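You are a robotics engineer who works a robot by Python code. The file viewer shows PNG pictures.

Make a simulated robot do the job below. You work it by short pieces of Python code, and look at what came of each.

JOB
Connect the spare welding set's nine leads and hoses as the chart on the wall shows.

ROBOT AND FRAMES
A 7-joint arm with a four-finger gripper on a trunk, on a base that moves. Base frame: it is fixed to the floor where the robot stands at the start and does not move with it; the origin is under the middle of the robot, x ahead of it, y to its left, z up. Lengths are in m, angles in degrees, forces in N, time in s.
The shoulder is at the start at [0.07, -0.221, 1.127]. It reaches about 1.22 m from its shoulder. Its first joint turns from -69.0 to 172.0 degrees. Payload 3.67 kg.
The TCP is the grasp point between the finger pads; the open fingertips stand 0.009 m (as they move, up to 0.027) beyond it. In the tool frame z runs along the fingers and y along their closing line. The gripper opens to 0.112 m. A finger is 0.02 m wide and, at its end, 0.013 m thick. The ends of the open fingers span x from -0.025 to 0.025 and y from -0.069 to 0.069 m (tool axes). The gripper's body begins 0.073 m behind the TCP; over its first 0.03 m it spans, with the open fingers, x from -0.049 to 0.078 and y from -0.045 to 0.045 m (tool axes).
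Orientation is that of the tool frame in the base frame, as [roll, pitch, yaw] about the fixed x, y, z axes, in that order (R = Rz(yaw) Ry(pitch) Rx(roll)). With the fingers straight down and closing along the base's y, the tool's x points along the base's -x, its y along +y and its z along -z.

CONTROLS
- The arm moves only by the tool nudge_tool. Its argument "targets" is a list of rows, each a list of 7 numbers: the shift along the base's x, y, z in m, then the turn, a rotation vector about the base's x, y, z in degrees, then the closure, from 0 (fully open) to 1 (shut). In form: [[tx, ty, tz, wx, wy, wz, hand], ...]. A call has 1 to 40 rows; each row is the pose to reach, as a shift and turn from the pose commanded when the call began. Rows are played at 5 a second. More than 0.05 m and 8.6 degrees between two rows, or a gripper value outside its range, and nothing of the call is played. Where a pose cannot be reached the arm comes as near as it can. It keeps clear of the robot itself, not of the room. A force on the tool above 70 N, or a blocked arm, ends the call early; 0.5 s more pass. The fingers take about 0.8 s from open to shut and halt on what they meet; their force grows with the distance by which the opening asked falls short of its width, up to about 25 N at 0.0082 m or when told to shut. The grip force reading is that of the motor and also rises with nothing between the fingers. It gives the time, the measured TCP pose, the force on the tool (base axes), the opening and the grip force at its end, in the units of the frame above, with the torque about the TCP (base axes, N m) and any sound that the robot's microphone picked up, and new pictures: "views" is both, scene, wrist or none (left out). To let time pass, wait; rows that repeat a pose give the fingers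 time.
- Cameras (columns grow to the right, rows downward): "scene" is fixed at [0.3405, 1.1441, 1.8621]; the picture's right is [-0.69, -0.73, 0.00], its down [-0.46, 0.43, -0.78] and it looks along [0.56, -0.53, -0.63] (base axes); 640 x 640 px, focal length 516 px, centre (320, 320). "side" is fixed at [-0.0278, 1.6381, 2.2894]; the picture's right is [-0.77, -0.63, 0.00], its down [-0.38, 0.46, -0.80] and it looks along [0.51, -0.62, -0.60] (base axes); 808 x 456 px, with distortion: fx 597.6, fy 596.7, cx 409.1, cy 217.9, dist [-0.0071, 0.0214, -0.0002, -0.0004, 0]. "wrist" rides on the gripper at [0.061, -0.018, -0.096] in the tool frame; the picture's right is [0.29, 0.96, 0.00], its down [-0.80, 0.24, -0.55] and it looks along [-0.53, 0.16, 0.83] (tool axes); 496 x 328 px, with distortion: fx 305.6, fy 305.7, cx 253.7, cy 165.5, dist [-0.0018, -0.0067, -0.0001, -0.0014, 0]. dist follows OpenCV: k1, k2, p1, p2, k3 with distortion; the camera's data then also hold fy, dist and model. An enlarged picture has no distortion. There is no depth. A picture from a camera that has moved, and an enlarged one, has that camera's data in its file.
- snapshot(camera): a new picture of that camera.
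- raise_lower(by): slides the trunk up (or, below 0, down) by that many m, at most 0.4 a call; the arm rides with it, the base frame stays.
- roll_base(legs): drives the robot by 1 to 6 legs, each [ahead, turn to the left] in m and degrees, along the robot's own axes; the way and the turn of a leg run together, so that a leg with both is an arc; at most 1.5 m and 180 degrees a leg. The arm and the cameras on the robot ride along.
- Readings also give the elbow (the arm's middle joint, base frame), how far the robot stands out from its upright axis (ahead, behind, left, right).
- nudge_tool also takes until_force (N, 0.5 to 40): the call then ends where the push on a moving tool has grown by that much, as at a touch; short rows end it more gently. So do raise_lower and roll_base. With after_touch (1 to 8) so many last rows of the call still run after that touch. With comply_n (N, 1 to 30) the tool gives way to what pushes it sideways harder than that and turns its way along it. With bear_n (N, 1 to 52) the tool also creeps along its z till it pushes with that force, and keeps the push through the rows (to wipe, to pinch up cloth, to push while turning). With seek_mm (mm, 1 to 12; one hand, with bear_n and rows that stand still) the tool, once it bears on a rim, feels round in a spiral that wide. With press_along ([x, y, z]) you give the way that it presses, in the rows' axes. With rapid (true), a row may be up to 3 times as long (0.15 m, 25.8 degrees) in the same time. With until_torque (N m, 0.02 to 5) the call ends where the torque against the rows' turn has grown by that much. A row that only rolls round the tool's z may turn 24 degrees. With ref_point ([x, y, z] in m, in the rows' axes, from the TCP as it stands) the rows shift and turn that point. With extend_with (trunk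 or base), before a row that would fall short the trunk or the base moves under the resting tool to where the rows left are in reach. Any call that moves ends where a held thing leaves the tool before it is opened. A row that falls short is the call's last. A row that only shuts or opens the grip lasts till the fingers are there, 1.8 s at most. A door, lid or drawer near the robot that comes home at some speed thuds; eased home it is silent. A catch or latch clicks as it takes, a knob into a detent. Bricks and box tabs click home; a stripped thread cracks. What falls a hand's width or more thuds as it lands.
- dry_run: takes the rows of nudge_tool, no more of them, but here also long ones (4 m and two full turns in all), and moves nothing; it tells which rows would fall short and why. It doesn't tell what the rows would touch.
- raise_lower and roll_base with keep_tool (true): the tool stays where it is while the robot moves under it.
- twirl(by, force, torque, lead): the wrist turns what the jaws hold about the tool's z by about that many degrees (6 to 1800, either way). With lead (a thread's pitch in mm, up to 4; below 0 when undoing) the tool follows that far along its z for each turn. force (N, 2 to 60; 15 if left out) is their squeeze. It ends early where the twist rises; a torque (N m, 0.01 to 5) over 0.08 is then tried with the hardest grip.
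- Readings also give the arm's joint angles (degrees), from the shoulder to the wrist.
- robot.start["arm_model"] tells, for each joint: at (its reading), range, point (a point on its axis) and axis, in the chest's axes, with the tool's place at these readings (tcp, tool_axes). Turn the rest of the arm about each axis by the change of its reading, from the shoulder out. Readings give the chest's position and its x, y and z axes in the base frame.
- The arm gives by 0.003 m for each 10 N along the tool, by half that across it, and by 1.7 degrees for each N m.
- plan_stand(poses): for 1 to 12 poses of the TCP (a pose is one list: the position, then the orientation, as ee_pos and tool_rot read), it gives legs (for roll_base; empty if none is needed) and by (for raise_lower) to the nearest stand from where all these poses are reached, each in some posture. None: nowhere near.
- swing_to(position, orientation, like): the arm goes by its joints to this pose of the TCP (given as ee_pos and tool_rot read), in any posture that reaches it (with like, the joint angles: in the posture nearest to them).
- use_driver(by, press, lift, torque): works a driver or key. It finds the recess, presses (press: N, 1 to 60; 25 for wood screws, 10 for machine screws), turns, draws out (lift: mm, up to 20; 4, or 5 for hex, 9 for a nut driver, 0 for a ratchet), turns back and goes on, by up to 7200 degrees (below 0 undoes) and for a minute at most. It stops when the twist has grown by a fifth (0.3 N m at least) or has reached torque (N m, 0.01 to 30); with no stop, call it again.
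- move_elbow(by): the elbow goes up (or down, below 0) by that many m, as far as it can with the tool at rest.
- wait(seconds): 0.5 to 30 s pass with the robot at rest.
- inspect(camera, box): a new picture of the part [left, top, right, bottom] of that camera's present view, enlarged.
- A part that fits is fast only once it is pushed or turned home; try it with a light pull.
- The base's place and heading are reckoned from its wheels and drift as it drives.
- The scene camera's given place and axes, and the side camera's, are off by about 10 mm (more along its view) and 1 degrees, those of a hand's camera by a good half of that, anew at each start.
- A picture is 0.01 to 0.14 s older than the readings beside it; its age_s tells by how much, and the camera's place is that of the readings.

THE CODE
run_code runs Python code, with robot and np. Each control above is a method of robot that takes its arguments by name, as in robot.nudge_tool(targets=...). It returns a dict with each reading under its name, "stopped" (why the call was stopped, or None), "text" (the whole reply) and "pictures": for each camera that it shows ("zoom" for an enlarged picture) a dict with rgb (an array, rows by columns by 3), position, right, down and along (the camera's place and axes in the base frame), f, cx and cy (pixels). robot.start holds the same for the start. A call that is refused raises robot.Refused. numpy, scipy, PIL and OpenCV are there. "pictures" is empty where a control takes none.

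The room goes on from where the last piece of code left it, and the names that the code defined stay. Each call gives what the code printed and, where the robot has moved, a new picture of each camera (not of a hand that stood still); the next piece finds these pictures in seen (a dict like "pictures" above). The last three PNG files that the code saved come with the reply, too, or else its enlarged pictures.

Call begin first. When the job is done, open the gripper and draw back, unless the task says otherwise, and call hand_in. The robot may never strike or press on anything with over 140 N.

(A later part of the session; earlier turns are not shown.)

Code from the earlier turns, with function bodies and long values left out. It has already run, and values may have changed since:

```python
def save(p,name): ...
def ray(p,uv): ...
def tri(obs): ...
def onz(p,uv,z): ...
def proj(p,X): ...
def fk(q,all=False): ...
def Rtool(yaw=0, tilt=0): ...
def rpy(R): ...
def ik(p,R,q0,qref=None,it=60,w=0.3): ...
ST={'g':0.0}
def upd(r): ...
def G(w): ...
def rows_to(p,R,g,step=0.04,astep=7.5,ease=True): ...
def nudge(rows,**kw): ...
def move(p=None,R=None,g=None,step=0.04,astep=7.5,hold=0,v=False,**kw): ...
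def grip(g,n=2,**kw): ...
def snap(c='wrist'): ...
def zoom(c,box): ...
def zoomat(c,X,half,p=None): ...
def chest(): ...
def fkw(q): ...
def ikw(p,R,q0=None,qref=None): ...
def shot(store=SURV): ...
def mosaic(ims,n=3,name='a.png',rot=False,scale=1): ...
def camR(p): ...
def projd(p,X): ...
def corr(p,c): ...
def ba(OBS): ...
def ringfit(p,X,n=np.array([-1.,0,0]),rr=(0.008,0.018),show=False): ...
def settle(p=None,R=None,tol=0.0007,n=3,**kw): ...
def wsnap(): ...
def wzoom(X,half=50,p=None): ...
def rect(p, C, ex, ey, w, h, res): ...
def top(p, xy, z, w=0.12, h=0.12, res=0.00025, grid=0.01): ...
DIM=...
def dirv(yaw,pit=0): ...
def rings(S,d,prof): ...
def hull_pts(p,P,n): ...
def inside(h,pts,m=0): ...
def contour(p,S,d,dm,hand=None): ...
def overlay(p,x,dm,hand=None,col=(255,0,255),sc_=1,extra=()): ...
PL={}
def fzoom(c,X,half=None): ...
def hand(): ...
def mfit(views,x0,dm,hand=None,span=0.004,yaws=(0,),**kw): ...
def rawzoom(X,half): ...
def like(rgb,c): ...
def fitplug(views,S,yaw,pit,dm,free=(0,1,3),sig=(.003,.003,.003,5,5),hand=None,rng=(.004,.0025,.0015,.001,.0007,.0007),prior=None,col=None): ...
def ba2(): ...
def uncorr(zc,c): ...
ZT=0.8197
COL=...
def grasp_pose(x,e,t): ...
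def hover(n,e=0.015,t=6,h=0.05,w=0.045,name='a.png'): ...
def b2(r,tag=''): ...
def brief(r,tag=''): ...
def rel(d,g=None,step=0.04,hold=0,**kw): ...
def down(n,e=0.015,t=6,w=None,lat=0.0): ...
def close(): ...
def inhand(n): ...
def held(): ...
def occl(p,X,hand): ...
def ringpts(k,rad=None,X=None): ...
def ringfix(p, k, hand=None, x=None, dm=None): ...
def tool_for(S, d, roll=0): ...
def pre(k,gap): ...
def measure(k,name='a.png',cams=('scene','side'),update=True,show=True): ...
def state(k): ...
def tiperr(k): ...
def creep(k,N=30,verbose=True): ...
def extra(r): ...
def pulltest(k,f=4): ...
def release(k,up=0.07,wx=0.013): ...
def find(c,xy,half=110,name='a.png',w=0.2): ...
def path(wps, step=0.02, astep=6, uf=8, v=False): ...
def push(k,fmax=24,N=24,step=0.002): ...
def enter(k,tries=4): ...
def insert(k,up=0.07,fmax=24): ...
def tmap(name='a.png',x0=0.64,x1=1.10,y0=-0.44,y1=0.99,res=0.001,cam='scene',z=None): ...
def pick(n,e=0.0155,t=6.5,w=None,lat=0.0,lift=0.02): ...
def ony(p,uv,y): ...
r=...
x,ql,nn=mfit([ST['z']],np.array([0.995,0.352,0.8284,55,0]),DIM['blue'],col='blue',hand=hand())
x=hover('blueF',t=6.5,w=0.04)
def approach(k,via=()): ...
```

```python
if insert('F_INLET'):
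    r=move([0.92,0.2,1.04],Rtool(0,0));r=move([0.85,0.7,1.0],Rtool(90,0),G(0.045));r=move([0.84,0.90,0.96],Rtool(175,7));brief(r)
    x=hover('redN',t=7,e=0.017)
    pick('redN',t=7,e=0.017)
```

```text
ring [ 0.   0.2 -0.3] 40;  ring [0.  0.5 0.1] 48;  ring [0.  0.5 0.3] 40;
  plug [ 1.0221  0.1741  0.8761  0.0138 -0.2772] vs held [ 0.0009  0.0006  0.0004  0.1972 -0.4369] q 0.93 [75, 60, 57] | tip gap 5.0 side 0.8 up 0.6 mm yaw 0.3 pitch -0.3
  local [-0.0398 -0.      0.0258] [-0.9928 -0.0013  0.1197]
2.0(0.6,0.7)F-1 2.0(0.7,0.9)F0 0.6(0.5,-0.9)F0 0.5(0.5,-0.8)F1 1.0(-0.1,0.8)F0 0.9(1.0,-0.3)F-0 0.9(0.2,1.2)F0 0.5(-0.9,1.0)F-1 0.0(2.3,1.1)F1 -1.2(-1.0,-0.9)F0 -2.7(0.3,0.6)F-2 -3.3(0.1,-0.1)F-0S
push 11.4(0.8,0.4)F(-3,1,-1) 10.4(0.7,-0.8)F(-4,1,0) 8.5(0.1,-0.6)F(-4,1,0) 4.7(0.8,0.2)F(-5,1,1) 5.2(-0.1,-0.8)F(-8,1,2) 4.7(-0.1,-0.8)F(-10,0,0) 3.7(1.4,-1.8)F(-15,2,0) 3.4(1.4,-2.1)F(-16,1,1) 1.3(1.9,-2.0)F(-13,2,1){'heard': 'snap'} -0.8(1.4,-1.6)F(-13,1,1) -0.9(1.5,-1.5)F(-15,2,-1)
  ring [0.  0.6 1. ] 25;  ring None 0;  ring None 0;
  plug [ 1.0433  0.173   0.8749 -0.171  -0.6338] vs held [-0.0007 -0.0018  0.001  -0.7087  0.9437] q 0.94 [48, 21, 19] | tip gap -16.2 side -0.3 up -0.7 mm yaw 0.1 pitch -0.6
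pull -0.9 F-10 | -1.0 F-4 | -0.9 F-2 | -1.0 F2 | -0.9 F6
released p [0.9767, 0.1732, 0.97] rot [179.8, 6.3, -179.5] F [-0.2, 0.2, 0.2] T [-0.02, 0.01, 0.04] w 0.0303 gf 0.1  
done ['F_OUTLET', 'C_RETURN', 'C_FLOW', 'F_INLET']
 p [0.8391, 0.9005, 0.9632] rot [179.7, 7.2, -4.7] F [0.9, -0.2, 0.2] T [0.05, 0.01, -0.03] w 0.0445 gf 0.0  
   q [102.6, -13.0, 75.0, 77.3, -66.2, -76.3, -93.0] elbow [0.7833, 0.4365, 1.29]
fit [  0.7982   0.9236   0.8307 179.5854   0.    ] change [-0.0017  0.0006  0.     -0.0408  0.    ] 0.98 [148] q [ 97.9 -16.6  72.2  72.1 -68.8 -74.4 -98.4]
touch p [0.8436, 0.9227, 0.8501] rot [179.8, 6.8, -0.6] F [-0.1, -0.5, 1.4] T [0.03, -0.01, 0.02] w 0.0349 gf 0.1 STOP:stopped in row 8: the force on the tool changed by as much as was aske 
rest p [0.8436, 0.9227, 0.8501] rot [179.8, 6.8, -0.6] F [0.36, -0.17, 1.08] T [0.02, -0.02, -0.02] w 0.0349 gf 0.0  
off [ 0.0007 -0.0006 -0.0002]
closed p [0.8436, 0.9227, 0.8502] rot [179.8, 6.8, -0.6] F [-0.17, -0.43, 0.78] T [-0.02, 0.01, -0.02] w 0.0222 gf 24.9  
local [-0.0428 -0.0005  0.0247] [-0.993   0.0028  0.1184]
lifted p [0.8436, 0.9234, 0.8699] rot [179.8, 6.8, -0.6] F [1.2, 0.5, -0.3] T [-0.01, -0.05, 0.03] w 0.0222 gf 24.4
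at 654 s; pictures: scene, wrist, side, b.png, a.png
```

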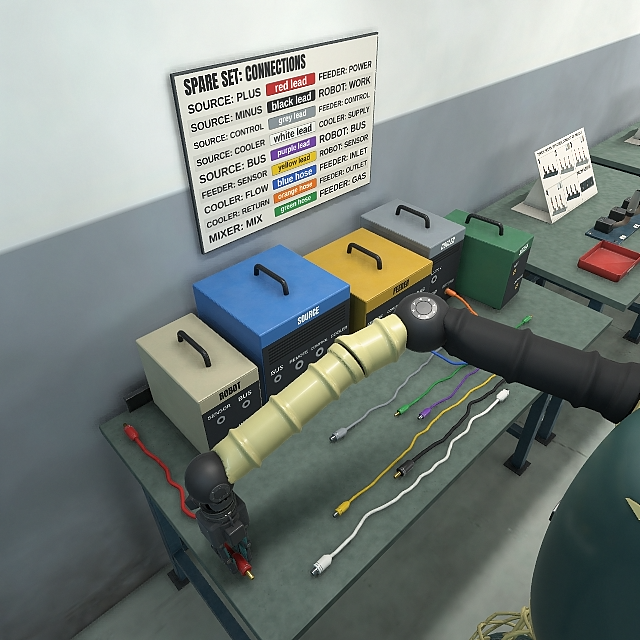

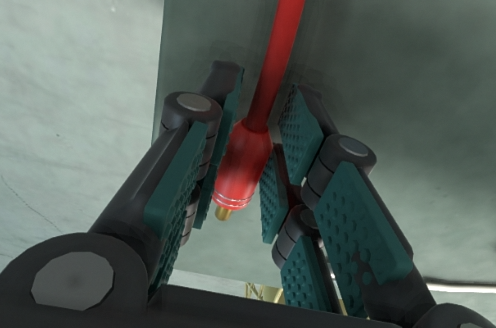

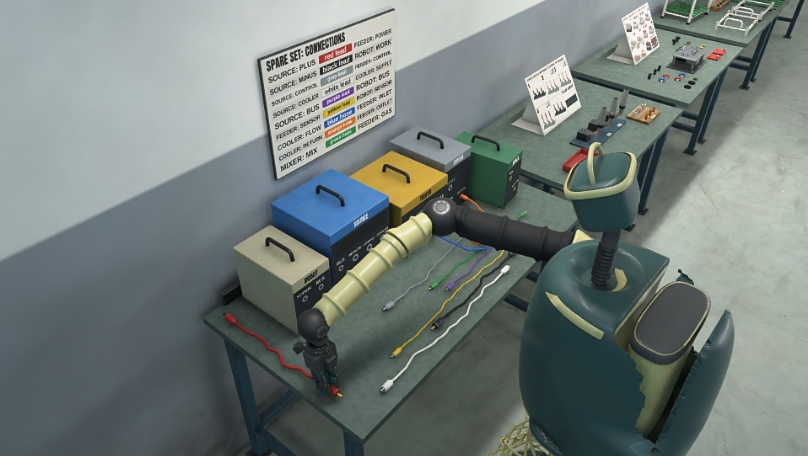

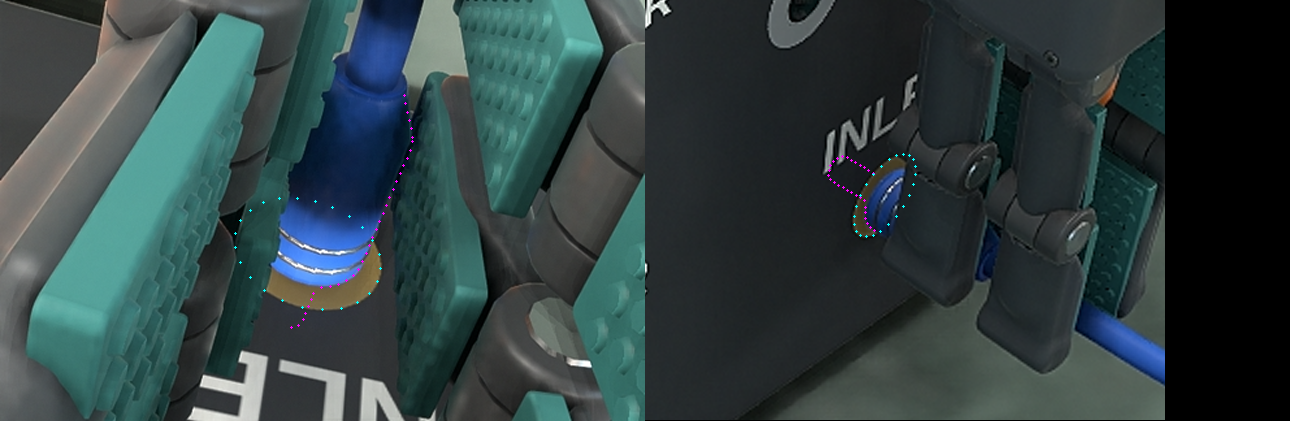

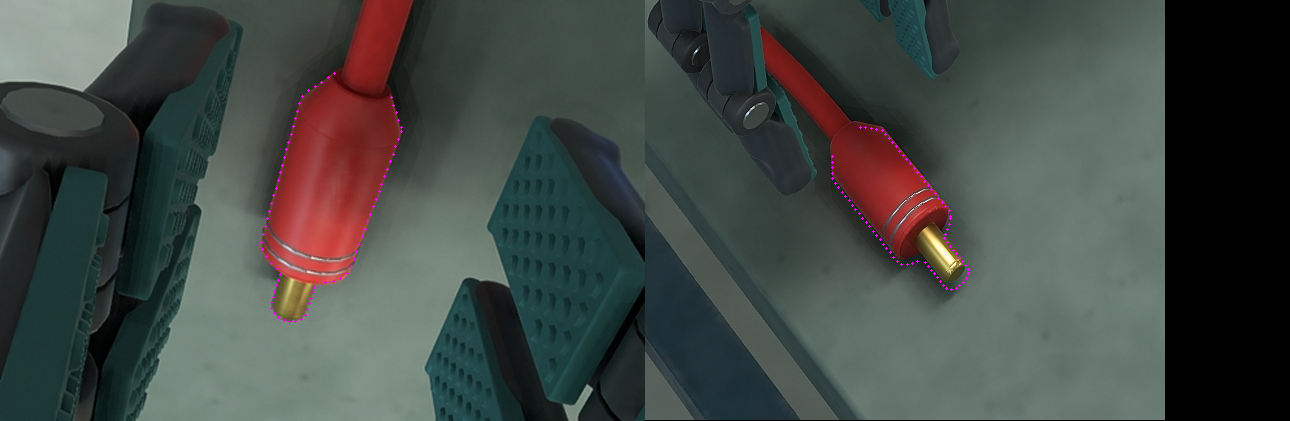

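```python
def trunk_to(z,keep=False):
    by=z-ST['r']['chest position'][2]
    r=upd(robot.raise_lower(by=float(by),keep_tool=True) if keep else robot.raise_lower(by=float(by),until_force=8));b2(r,'trunk');return r
R=ST['R'].copy()
r=path([((0.82,0.905,1.0),R),((0.80,0.88,1.17),R)]);brief(r)
r=trunk_to(1.365)
r=path([((0.82,0.80,1.365),Rtool(120,7)),((0.85,0.70,1.365),Rtool(30,7)),((0.875,0.62,1.365),Rtool(-30,7)),((0.885,0.59,1.365),Rtool(-65,7))],v=True)
r=upd(robot.wait(seconds=3))
```

```text
p [0.8007, 0.8807, 1.1698] rot [179.8, 6.9, -0.6] F [0.8, -1.0, -1.7] T [0.02, 0.0, 0.0] w 0.0222 gf 24.7  
   q [114.9, -8.9, 86.1, 80.4, -57.6, -87.5, -94.3] elbow [0.7576, 0.4031, 1.4001]
trunk p [0.8015, 0.8807, 1.3447] rot [179.8, 7.0, -0.6] F [0.6, 0.2, -2.6] T [0.03, 0.1, -0.02] w 0.0222 gf 24.8  
 p [0.8197, 0.7988, 1.3641] rot [179.9, 6.7, -59.7] F [-0.6, -0.1, -1.6] T [0.13, 0.05, 0.01] w 0.0222 gf 24.6  
   q [123.4, 1.5, 78.3, 91.4, -51.9, -75.2, -40.2] elbow [0.7277, 0.31, 1.6444]
 p [0.8482, 0.7009, 1.3679] rot [-179.7, 7.3, -150.1] F [-0.5, 0.8, -2.2] T [0.05, -0.1, 0.04] w 0.0222 gf 24.7  
   q [142.4, 3.9, 57.8, 101.1, -42.3, -59.1, 38.7] elbow [0.6209, 0.2894, 1.7635]
 p [0.8764, 0.6204, 1.3641] rot [179.8, 6.9, 150.0] F [-0.5, 0.0, -1.1] T [-0.03, -0.06, 0.01] w 0.0222 gf 24.8  
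   q [152.2, -0.9, 41.8, 102.1, -28.9, -56.4, 82.1] elbow [0.5537, 0.3297, 1.8106]
 p [0.8835, 0.59, 1.3652] rot [180.0, 7.1, 114.7] F [-0.2, 0.1, -1.3] T [-0.1, -0.04, 0.02] w 0.0222 gf 24.9  
   q [155.8, -5.9, 33.5, 100.7, -18.6, -58.0, 106.0] elbow [0.5311, 0.3756, 1.8197]
at 696 s; pictures: scene, wrist, side
```

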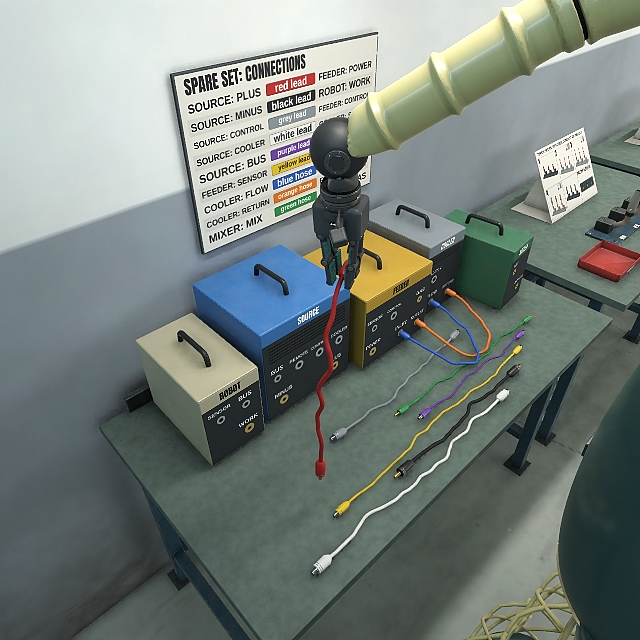

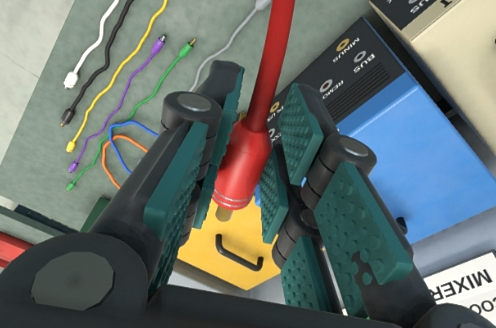

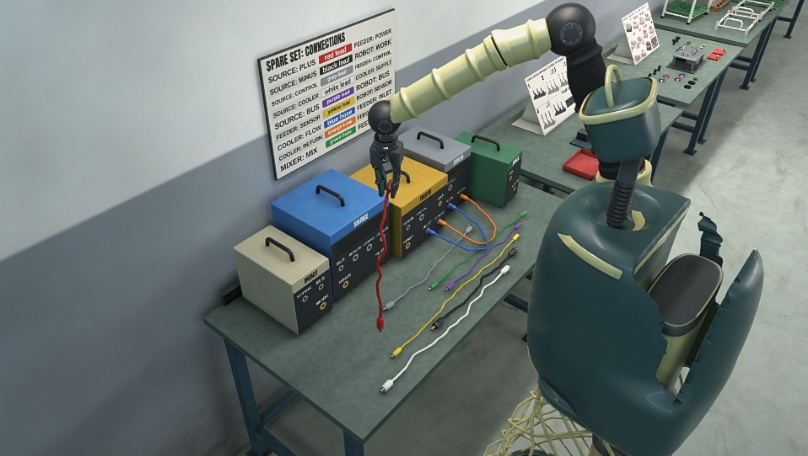

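```python
R=Rtool(-70,7)
r=path([((0.915,0.585,1.35),R),((0.915,0.57,1.31),R),((0.915,0.51,1.27),R),((0.92,0.44,1.21),R),((0.925,0.37,1.13),R),((0.93,0.33,1.06),Rtool(-60,7))]);b2(r)
r=trunk_to(1.18,keep=True);brief(r)
if approach('F_POWER',[((0.94,0.305,0.99),Rtool(-35,7)),((0.95,0.295,0.94),Rtool(0,7))]):
    pass
```

```text
p [0.9328, 0.335, 1.0595] rot [179.7, 6.7, 119.8] F [0.6, -1.4, -2.0] T [0.0, 0.0, 0.03] w 0.0222 gf 24.5  
trunk p [0.9313, 0.3352, 1.059] rot [179.9, 6.9, 119.9] F [0.7, -0.4, -0.6] T [0.01, 0.03, 0.0] w 0.0222 gf 24.4  
 p [0.9313, 0.3352, 1.059] rot [179.9, 6.9, 119.9] F [0.7, -0.4, -0.6] T [0.01, 0.03, 0.0] w 0.0222 gf 24.4  
   q [148.5, 8.8, 16.0, 109.4, -32.7, -43.5, 91.2] elbow [0.584, 0.228, 1.6022]
 p [0.9679, 0.2934, 0.8956] rot [-179.9, 6.9, 179.7] F [-0.1, 0.3, -1.0] T [0.0, -0.02, 0.0] w 0.0222 gf 24.3  
   q [130.7, 20.8, 20.1, 106.7, -57.8, -33.7, 45.3] elbow [0.6774, 0.1202, 1.476]
  ring [0.  0.4 0. ] 62;  ring [0.  0.6 0.5] 52;  ring [ 0.   0.3 -0. ] 36;
  plug [ 1.0102  0.2928  0.8778 -0.4098  0.1635] vs held [-0.0031  0.0001  0.0018 -0.0979  0.0641] q 0.94 [76, 49, 50] | tip gap 15.6 side -0.9 up 2.6 mm yaw -0.2 pitch 0.2
  local [-0.0399  0.0001  0.0226] [-0.9931 -0.0017  0.1173]
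at 732 s; pictures: scene, wrist, side, c.png
```

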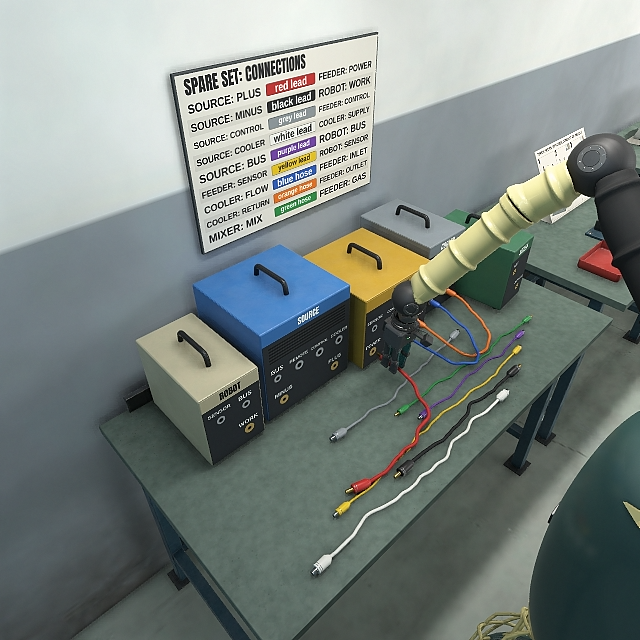

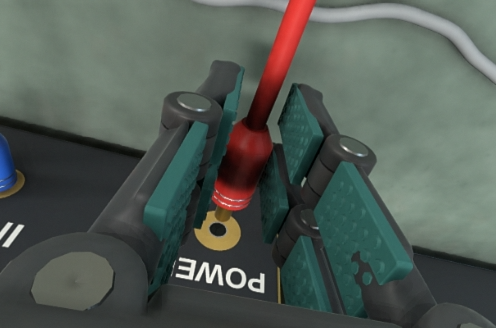

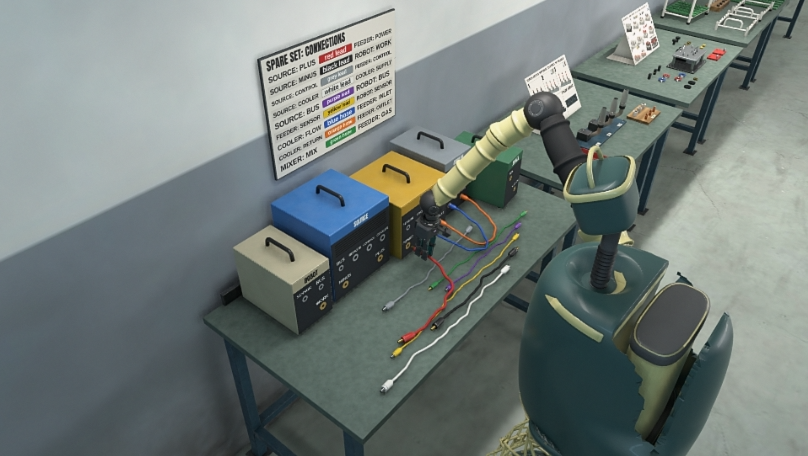

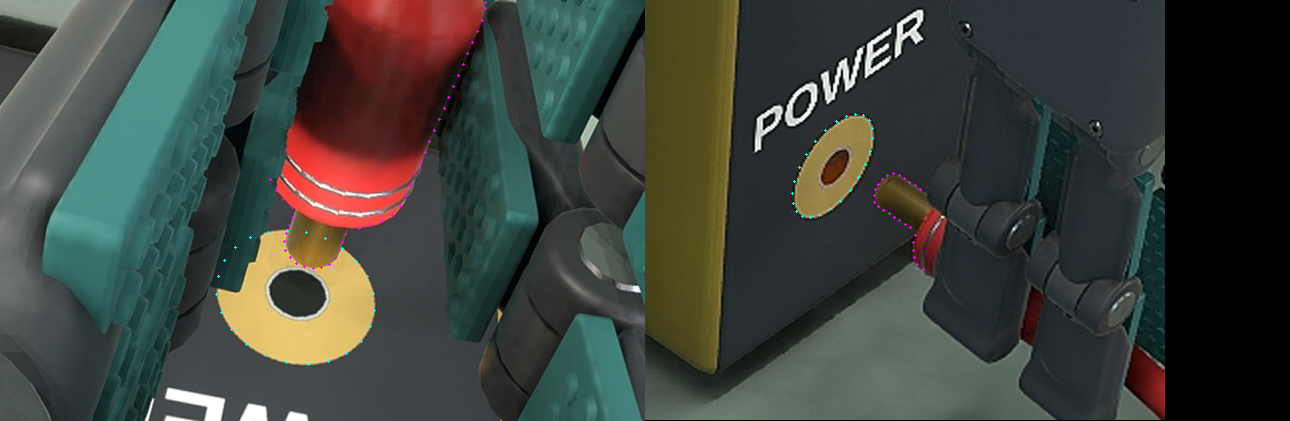

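```python
if insert('F_POWER'):
    r=move([0.9,0.35,1.02],Rtool(0,0));r=move([0.78,0.61,0.96],Rtool(0,0),0,hold=2)
    z=find('red',(0.81,0.62))
```

```text
ring [0.  1.7 0.5] 52;  ring [ 0.  0. -0.] 55;  ring [ 0.   0.2 -0. ] 34;
  plug [ 1.0188  0.2933  0.8757 -0.3105  0.4353] vs held [-0.0005 -0.0014 -0.0004  0.1641  0.5722] q 0.95 [80, 40, 45] | tip gap 7.0 side -0.3 up 0.5 mm yaw -0.1 pitch 0.4
  local [-0.0394 -0.0013  0.023 ] [-0.9942  0.0012  0.1074]
3.0(0.3,-0.9)F0 1.6(0.6,-1.4)F0 1.9(-1.2,-0.4)F-1 2.7(1.1,0.0)F0 2.3(-0.5,-0.8)F0 1.8(-0.3,2.0)F-1 1.0(-0.4,-0.2)F-0 -0.7(-0.5,0.9)F1 -2.6(0.5,0.8)F-1 -2.7(-0.2,0.2)F-2 -4.9(-0.3,-0.7)F-0
push 12.7(-0.2,-0.8)F(-2,-2,-2) 12.3(-0.4,1.0)F(-5,0,-2) 8.3(0.3,-1.1)F(-4,-1,-1) 6.6(-1.0,0.3)F(-4,-1,-1) 5.6(-0.8,0.3)F(-6,-1,-1) 3.6(0.1,-0.1)F(-11,-2,0) 3.7(-0.9,-0.2)F(-14,1,-2) 3.3(-0.9,-0.1)F(-16,-1,2) -0.4(-0.3,-0.6)F(-13,-1,-1){'heard': 'snap'} -0.3(-0.4,-0.8)F(-14,-3,0) -0.4(-0.4,-0.7)F(-17,-0,2)
  ring [0.  0.5 0.8] 28;  ring [0. 0. 0.] 19;  ring [0.  0.2 0.4] 15;
  plug [ 1.0441  0.2934  0.875  -0.3225 -0.7986] vs held [-0.0001  0.0003  0.0004 -0.112  -0.8338] q 0.9 [60, 17, 25] | tip gap -18.3 side -0.2 up -0.6 mm yaw -0.1 pitch -0.8
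pull -0.4 F-12 | -0.5 F-3 | -0.4 F1 | -0.4 F4 | -0.4 F4
released p [0.9798, 0.2943, 0.9666] rot [179.8, 6.6, 179.7] F [1.0, -0.1, 0.1] T [0.02, 0.04, -0.01] w 0.0357 gf 0.1  
done ['F_OUTLET', 'C_RETURN', 'C_FLOW', 'F_INLET', 'F_POWER']
at 768 s; pictures: scene, wrist, side, b.png, a.png
```

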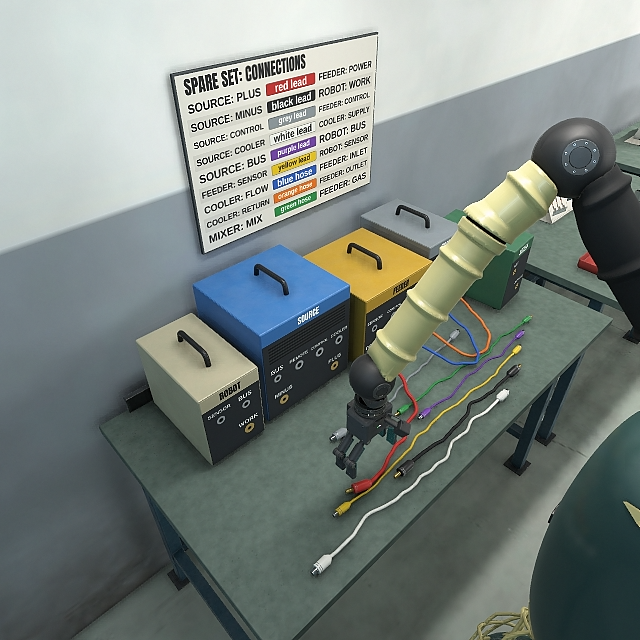

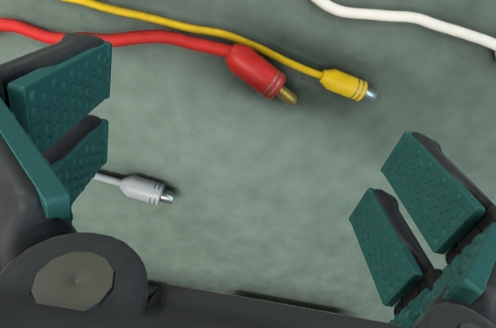

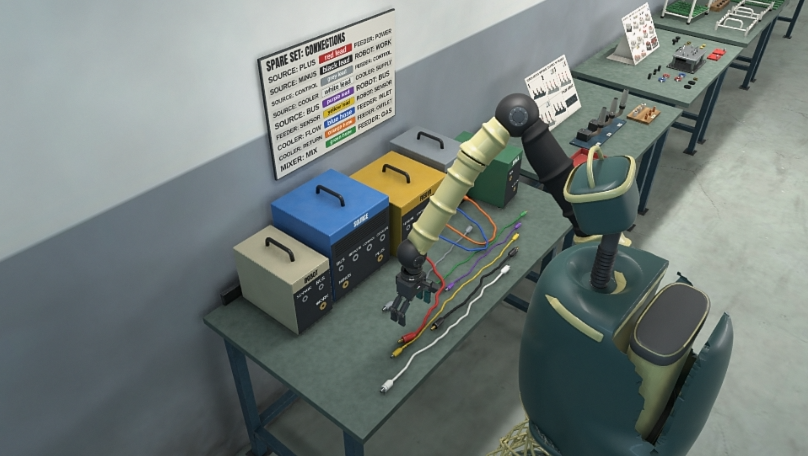

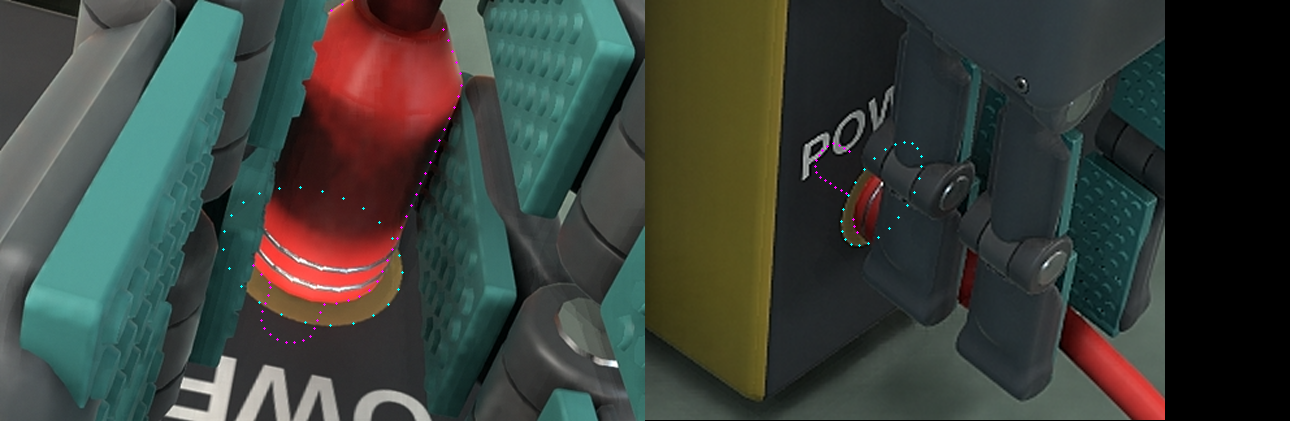

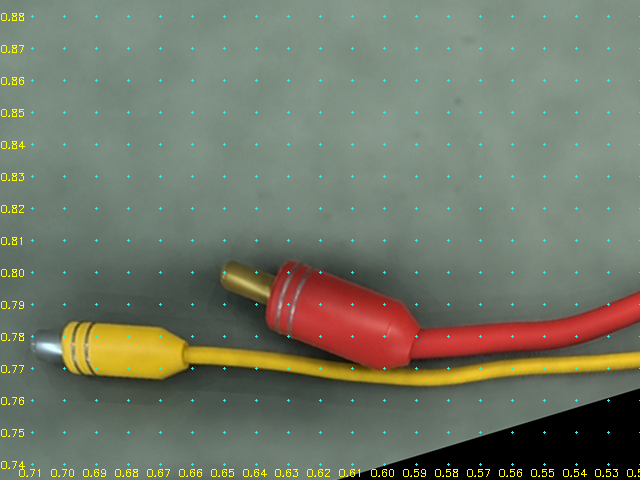

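```python
def shift_plug(n,S,yaw,zg=0.855,e=-0.028,w=None,h=0.02):
    # shallow upright grip with the rear finger pair, then set the plug down with its shoulder at S
    c=COL[n[:-1]];x=PL[n];p,R=grasp_pose(x,e,0);p[2]=zg;w=w or 2*DIM[c][0]+0.010
    r=grip(G(w),2);r=settle(p+[0,0,0.022],R,step=0.015,n=2);r=move(p,R,step=0.003,until_force=2.5,hold=1);b2(r,'down')
    r=close()
    if abs(r['grip_width']-2*DIM[c][0])>0.003:print('BAD WIDTH');return False
    z0=ST['p'][2];inhand(n);r=rel([0,0,h],step=0.005)
    R2=Rtool(yaw,0);p2=np.array([S[0],S[1],0])-R2@ST['Sl'];p2[2]=z0+h
    r=path([(p2,R2)]);r=move(p2-[0,0,h+0.001],R2,step=0.003,until_force=2.5,hold=1);b2(r,'set')
    r=grip(G(2*DIM[c][0]+0.006),3);r=grip(G(2*DIM[c][0]+0.016),3);r=rel([0,0,0.05],step=0.01)
    PL[n]=np.array([S[0],S[1],ZT+DIM[c][0],yaw,0]);return True
x,ql,nn=mfit([ST['z']],np.array([0.793,0.632,0.8307,70,0]),DIM['red'],col='red');print(x,ql,nn);PL['redF']=x
x=hover('redF',e=-0.028,t=0)
if shift_plug('redF',(0.875,0.655),72):
    d=dirv(72);r=move(np.r_[(PL['redF'][:3]-d*0.05)[:2],0.94],Rtool(72,0),G(0.07),hold=4)
    z=find('red',(0.86,0.63),name='b.png')
```

```text
[ 0.7932  0.6329  0.8307 68.9552  0.    ] 0.9509167440230706 [162]
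fit [ 0.7945  0.6324  0.8307 68.99    0.    ] change [ 0.0013 -0.0005  0.      0.0348  0.    ] 0.99 [160] q [125.5   1.   46.7 114.  -63.2 -42.6  15.6]
 p [0.7962, 0.6369, 0.8598] rot [-179.7, 0.2, -111.0] F [0.3, -0.3, 0.8] T [0.01, 0.0, -0.01] w 0.0323 gf 0.1 STOP:stopped in row 7: the force on the tool changed by as much as was aske 
   q [123.2, -0.9, 44.4, 113.4, -66.3, -39.5, 17.6] elbow [0.7407, 0.3211, 1.443]
down p [0.7962, 0.6369, 0.8598] rot [-179.7, 0.2, -111.0] F [0.3, -0.3, 0.8] T [0.01, 0.0, -0.01] w 0.0323 gf 0.1 STOP:stopped in row 7: the force on the tool changed by as much as was aske 
closed p [0.7942, 0.6363, 0.8624] rot [-179.9, -0.3, -111.2] F [0.09, -0.49, 4.3] T [-0.07, 0.0, 0.03] w 0.0166 gf 25.1  
BAD WIDTH
at 777 s; pictures: scene, wrist, side, a.png
```

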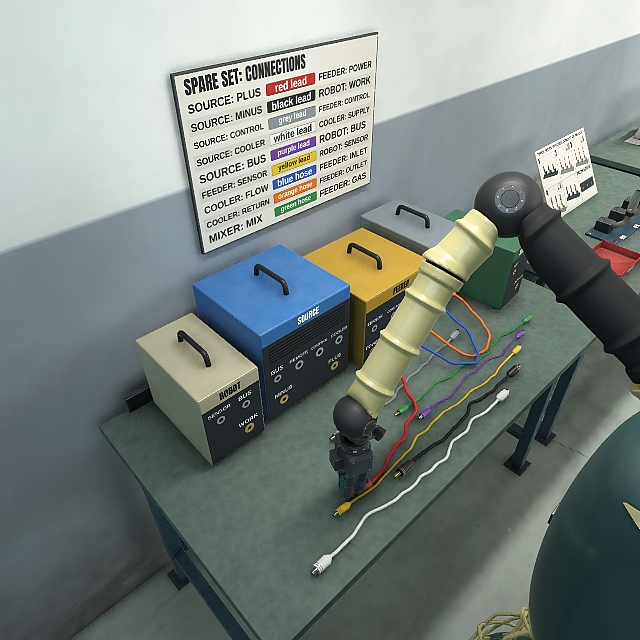

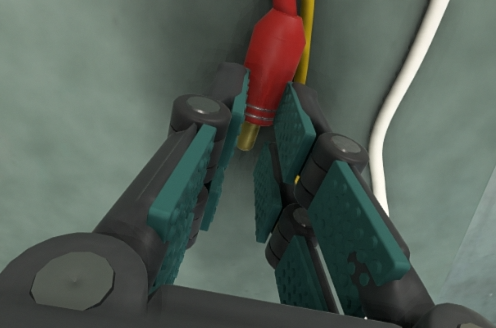

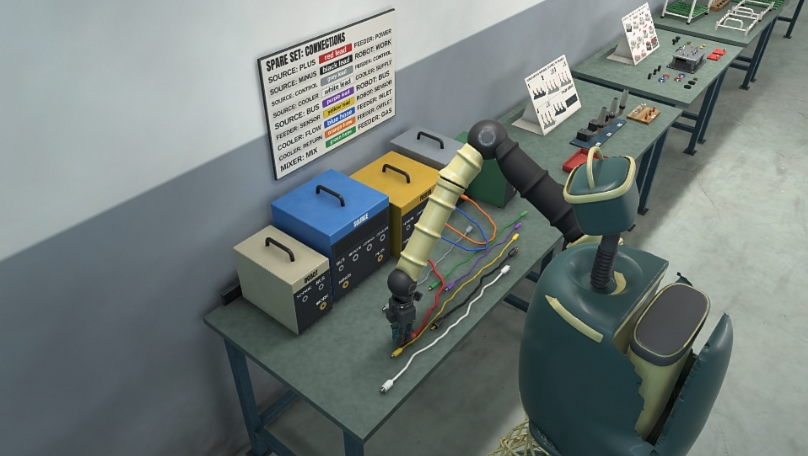

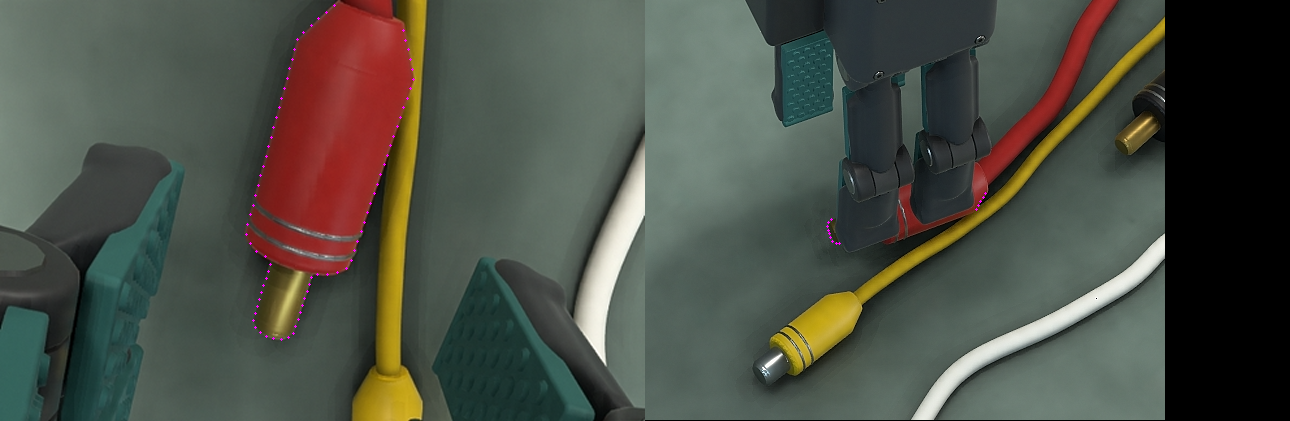

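```python
r=rel([0,0,0.001],g=G(0.032),hold=2);r=rel([0,0,0.04],step=0.01)
x=hover('redF',e=-0.008,t=0)
if shift_plug('redF',(0.875,0.655),72,e=-0.008,zg=0.8545):
    d=dirv(72);r=move(np.r_[(PL['redF'][:3]-d*0.05)[:2],0.94],Rtool(72,0),G(0.07),hold=4)
    z=find('red',(0.86,0.63),name='b.png')
```

```text
fit [ 0.7919  0.6333  0.8307 69.2308  0.    ] change [-0.0026  0.0009  0.      0.2407  0.    ] 0.98 [154] q [126.3   2.8  45.7 116.4 -64.1 -41.2  15.5]
down p [0.787, 0.617, 0.8536] rot [179.8, 0.1, -110.7] F [0.5, -0.3, 1.2] T [0.08, 0.03, -0.01] w 0.0326 gf 0.1  
closed p [0.7867, 0.6171, 0.8525] rot [180.0, 0.1, -110.7] F [-0.23, -0.13, 0.4] T [0.03, 0.01, 0.0] w 0.0221 gf 25.4  
local [-0.017   0.0008  0.0218] [-1.     -0.0012  0.0017]
set p [0.8698, 0.6381, 0.8549] rot [180.0, 0.2, -108.2] F [-0.8, -0.5, -0.9] T [0.03, 0.02, -0.01] w 0.0221 gf 24.3
at 800 s; pictures: scene, wrist, side, a.png, b.png
```

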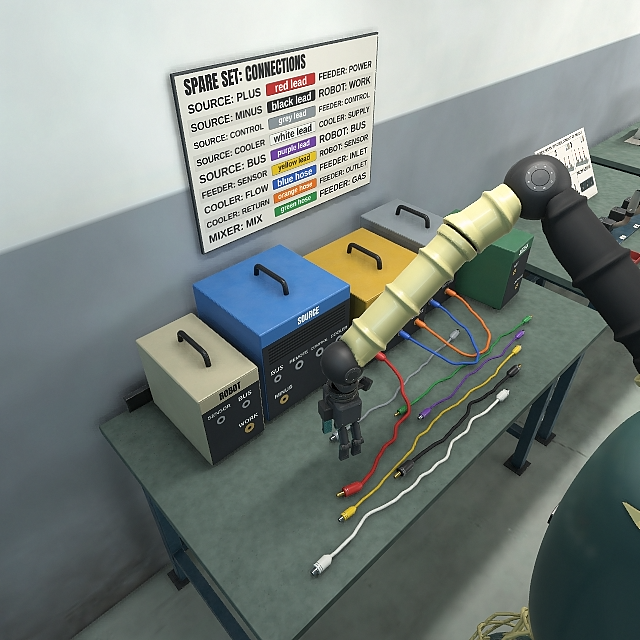

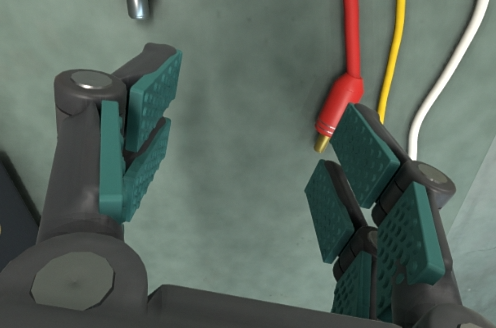

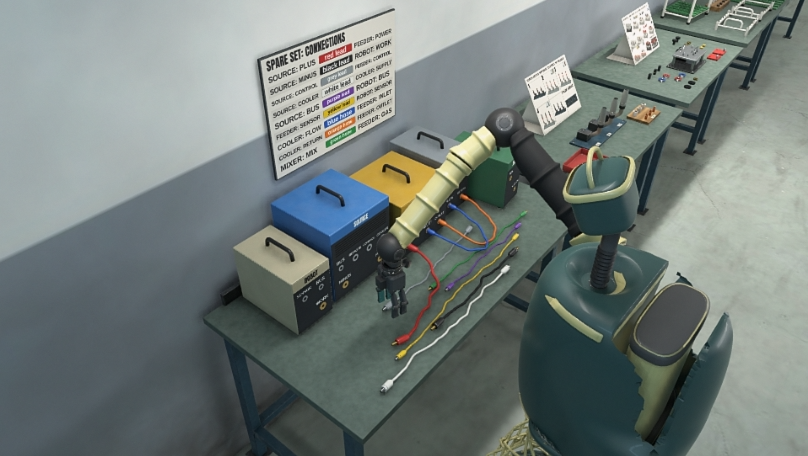

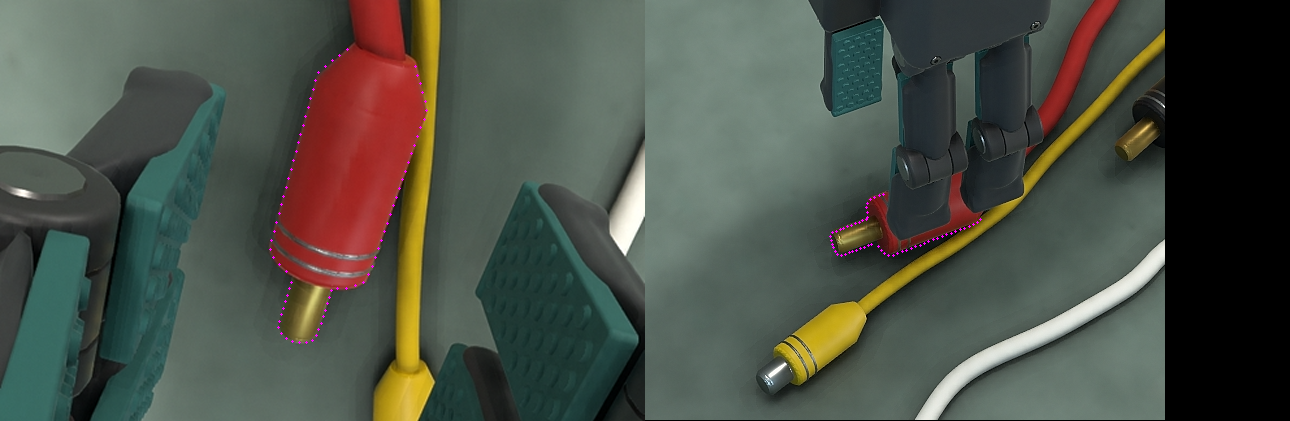

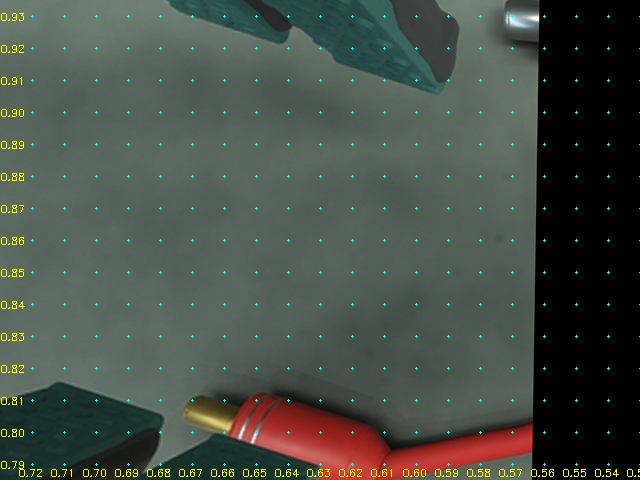

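```python
r=move([0.775,0.605,0.94],Rtool(72,0),G(0.08),hold=3)
z=find('red',(0.785,0.62),w=0.16)
x,ql,nn=mfit([z],np.array([0.803,0.654,0.8307,72,0]),DIM['red'],col='red',hand=hand());print(x,ql,nn);PL['redF']=x
```

```text
[ 0.803   0.6538  0.8307 72.3679  0.    ] 0.9610736199999862 [154]
at 801 s; pictures: scene, wrist, side, a.png
```

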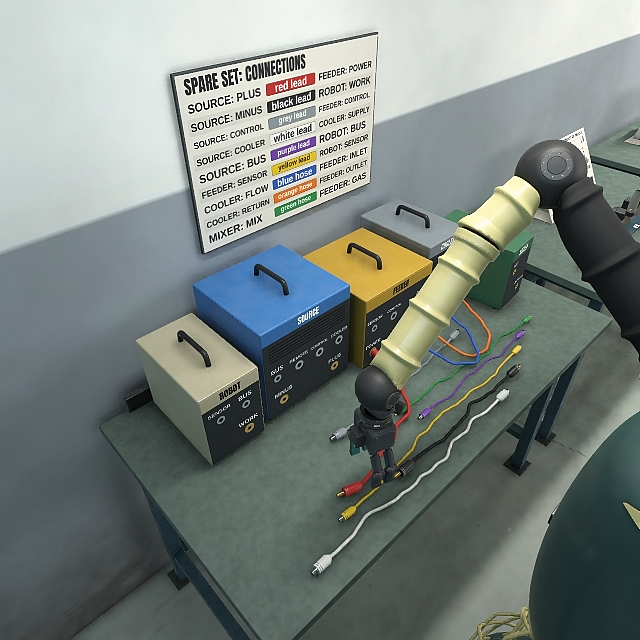

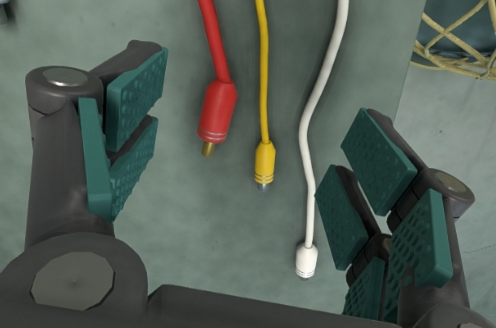

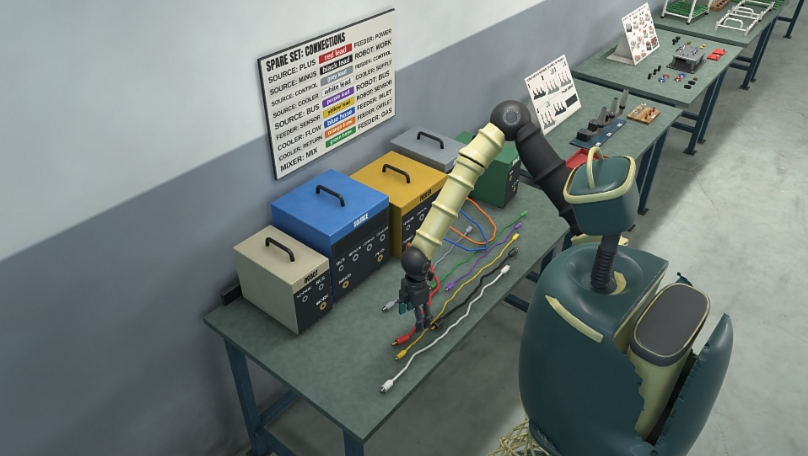

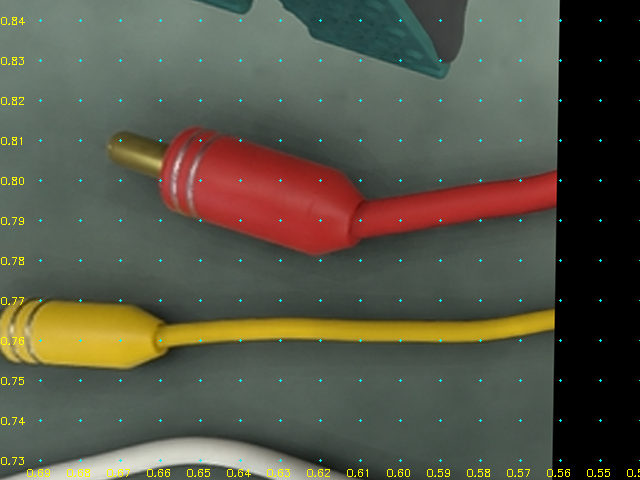

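```python
def reyaw(n,yaw,back=0.026):
    x=PL[n].copy();c=x[:3]-dirv(x[3])*back;x[:3]=c+dirv(yaw)*back;x[3]=yaw;PL[n]=x
x=hover('redF',e=0.018,t=7)
reyaw('redF',89,0.028);PL['redF'][0]+=0.001
if pick('redF',e=0.018,t=7,w=0.032):
    approach('S_PLUS',[((0.82,0.60,0.93),Rtool(75,7)),((0.90,0.53,0.94),Rtool(45,7)),((0.96,0.44,0.92),Rtool(10,7))])
```

```text
fit [ 0.8011  0.6536  0.8307 72.5437  0.    ] change [-0.0019 -0.0002  0.      0.1758  0.    ] 0.95 [147] q [127.1   6.   44.8 119.5 -69.4 -34.7  14.6]
touch p [0.7912, 0.6097, 0.8527] rot [179.6, 7.0, -91.4] F [-0.3, -0.7, 0.5] T [-0.02, 0.0, -0.01] w 0.032 gf 0.0 STOP:stopped in row 5: the force on the tool changed by as much as was aske 
rest p [0.793, 0.61, 0.8532] rot [179.6, 6.9, -91.4] F [0.18, 0.33, -0.17] T [0.02, 0.01, -0.01] w 0.032 gf 0.2  
off [-0.0004  0.0009  0.0029]
closed p [0.7927, 0.6101, 0.8531] rot [179.5, 6.9, -91.4] F [-0.21, 0.32, 0.61] T [-0.02, 0.04, 0.03] w 0.0215 gf 24.5  
local [-0.0418 -0.0007  0.0276] [-0.9927  0.0059  0.1202]
lifted p [0.7919, 0.6104, 0.874] rot [179.5, 6.9, -91.4] F [0.5, 0.0, -0.2] T [-0.05, -0.01, 0.01] w 0.0215 gf 24.8  
 p [1.0017, 0.4135, 0.8958] rot [-179.8, 6.6, 179.9] F [-0.6, 1.3, -1.1] T [0.02, 0.0, 0.01] w 0.0213 gf 24.5  
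   q [126.9, 11.1, 26.6, 100.1, -52.8, -36.5, 49.4] elbow [0.7152, 0.2036, 1.4601]
  ring [0.  1.2 1.2] 56;  ring [0.  0.3 0.2] 61;  ring [0.  0.3 0.5] 46;
  plug [ 1.0438  0.4119  0.8752  0.3292 -1.6421] vs held [-0.0024 -0.0013  0.0018  0.4533 -1.3389] q 0.97 [68, 27, 39] | tip gap 15.2 side -0.4 up -0.8 mm yaw 0.6 pitch -1.6
  local [-0.0396 -0.0013  0.0255] [-0.9896  0.008   0.1433]
at 832 s; pictures: scene, wrist, side, a.png, c.png
```

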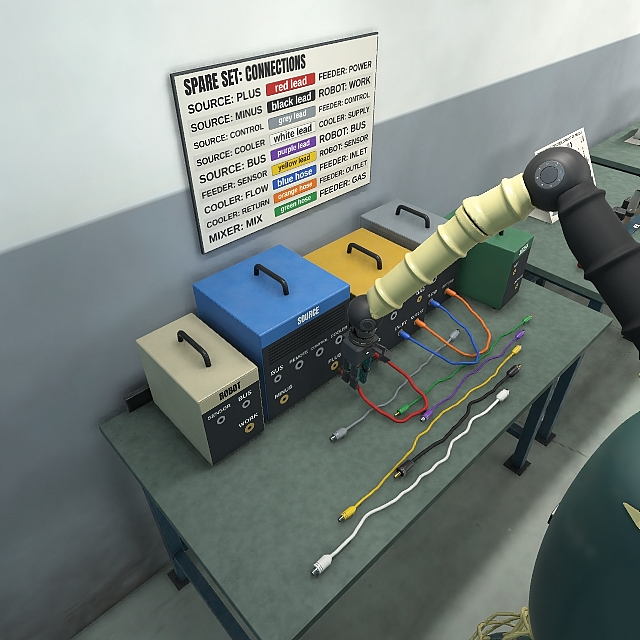

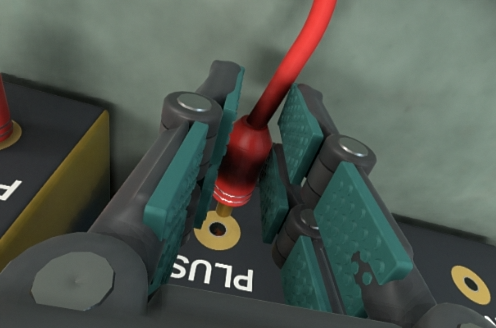

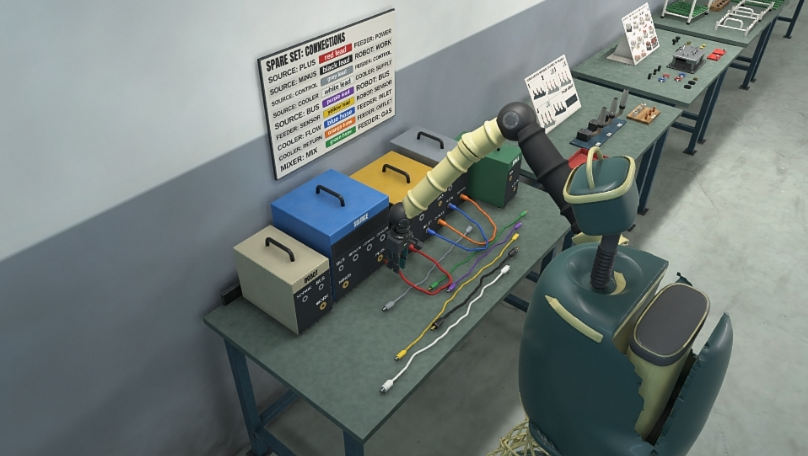

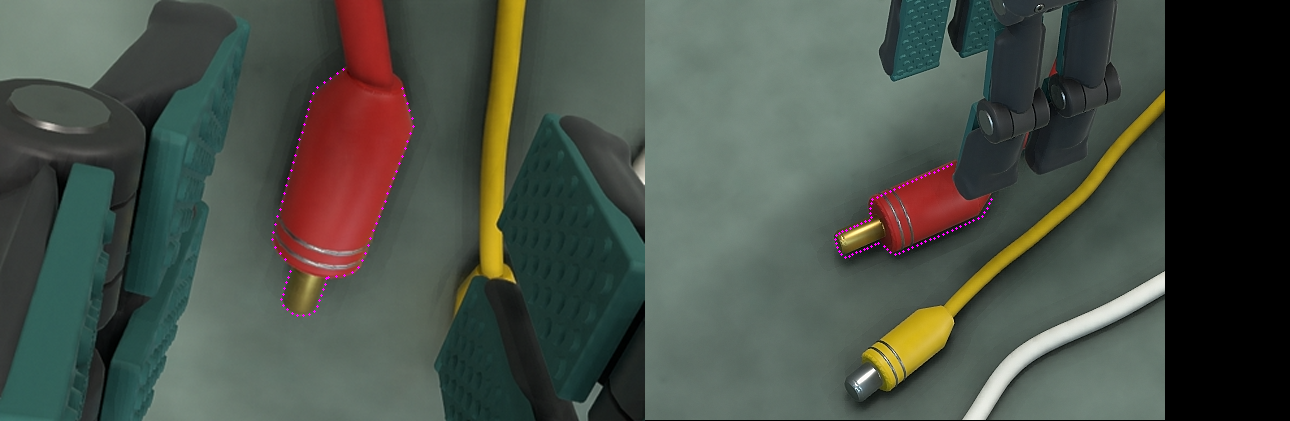

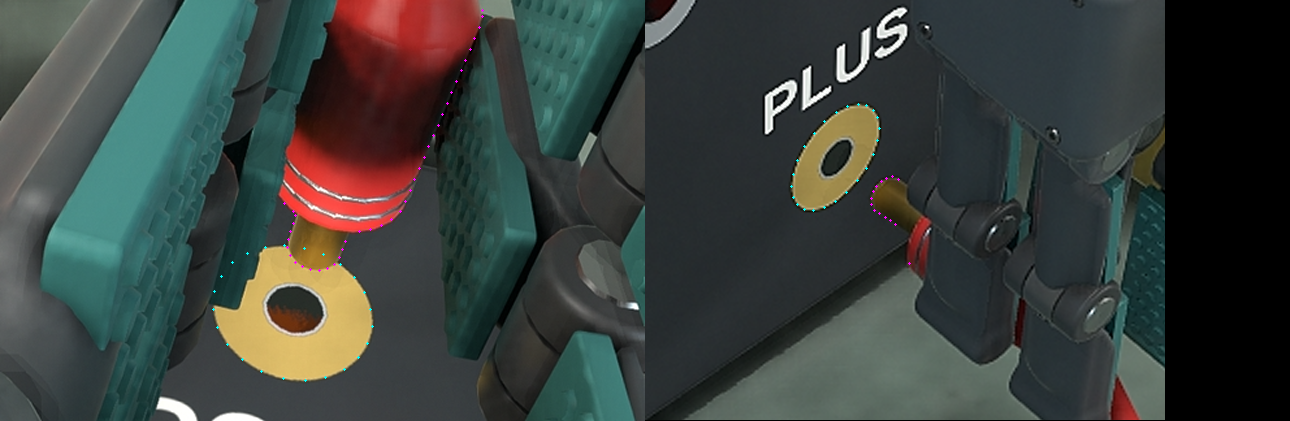

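```python
if insert('S_PLUS'):
    r=move([0.92,0.35,1.06],Rtool(0,0));r=move([0.78,-0.12,1.08],Rtool(0,0),hold=1)
    tmap()
```

```text
ring [0.  1.1 1.7] 45;  ring [0.  0.2 0.1] 55;  ring [ 0.   0.3 -0. ] 47;
  plug [ 1.0542  0.4135  0.8755 -0.1333  0.1787] vs held [-0.0006  0.0019 -0.0003  0.1233  0.22  ] q 0.94 [71, 33, 44] | tip gap 4.9 side 1.1 up 0.1 mm yaw 0.1 pitch 0.2
  local [-0.0389  0.0006  0.0257] [-0.9902  0.0101  0.1395]
3.2(2.5,1.2)F-0 1.1(-0.2,-0.3)F0 -0.5(-0.5,-0.4)F-1 -0.8(0.3,0.0)F1 -3.7(1.3,0.0)F0
push 15.0(1.4,-0.3)F(-1,2,-1) 13.1(1.2,-0.4)F(-4,3,-1) 10.7(2.5,-1.1)F(-4,1,0) 8.5(1.2,1.0)F(-4,1,-1) 7.1(1.7,0.6)F(-5,0,0) 6.0(1.3,-0.5)F(-9,-0,3) 5.9(1.5,0.3)F(-12,1,2) 4.6(1.1,1.1)F(-16,0,2) 1.9(0.4,-0.2)F(-13,1,-1){'heard': 'snap'} 1.7(0.4,-0.2)F(-13,1,-2) -0.1(2.2,-0.5)F(-15,2,-1)
  ring [-0.  -0.3  0.9] 22;  ring None 0;  ring None 0;
  plug [ 1.0766  0.4132  0.8721  0.4321 -2.1052] vs held [-0.0006 -0.0014 -0.0028  0.2515 -1.8849] q 0.89 [51, 3, 9] | tip gap -17.5 side 1.1 up -4.0 mm yaw 0.7 pitch -2.1
pull 0.0 F-10 | -0.1 F-6 | -0.0 F2 | 0.1 F4 | 0.1 F6
released p [1.007, 0.4131, 0.9693] rot [179.9, 8.5, 179.4] F [-0.1, -0.5, 0.3] T [0.03, 0.02, 0.02] w 0.0359 gf 0.0  
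done ['F_OUTLET', 'C_RETURN', 'C_FLOW', 'F_INLET', 'F_POWER', 'S_PLUS']
at 865 s; pictures: scene, wrist, side, b.png, a.png
```

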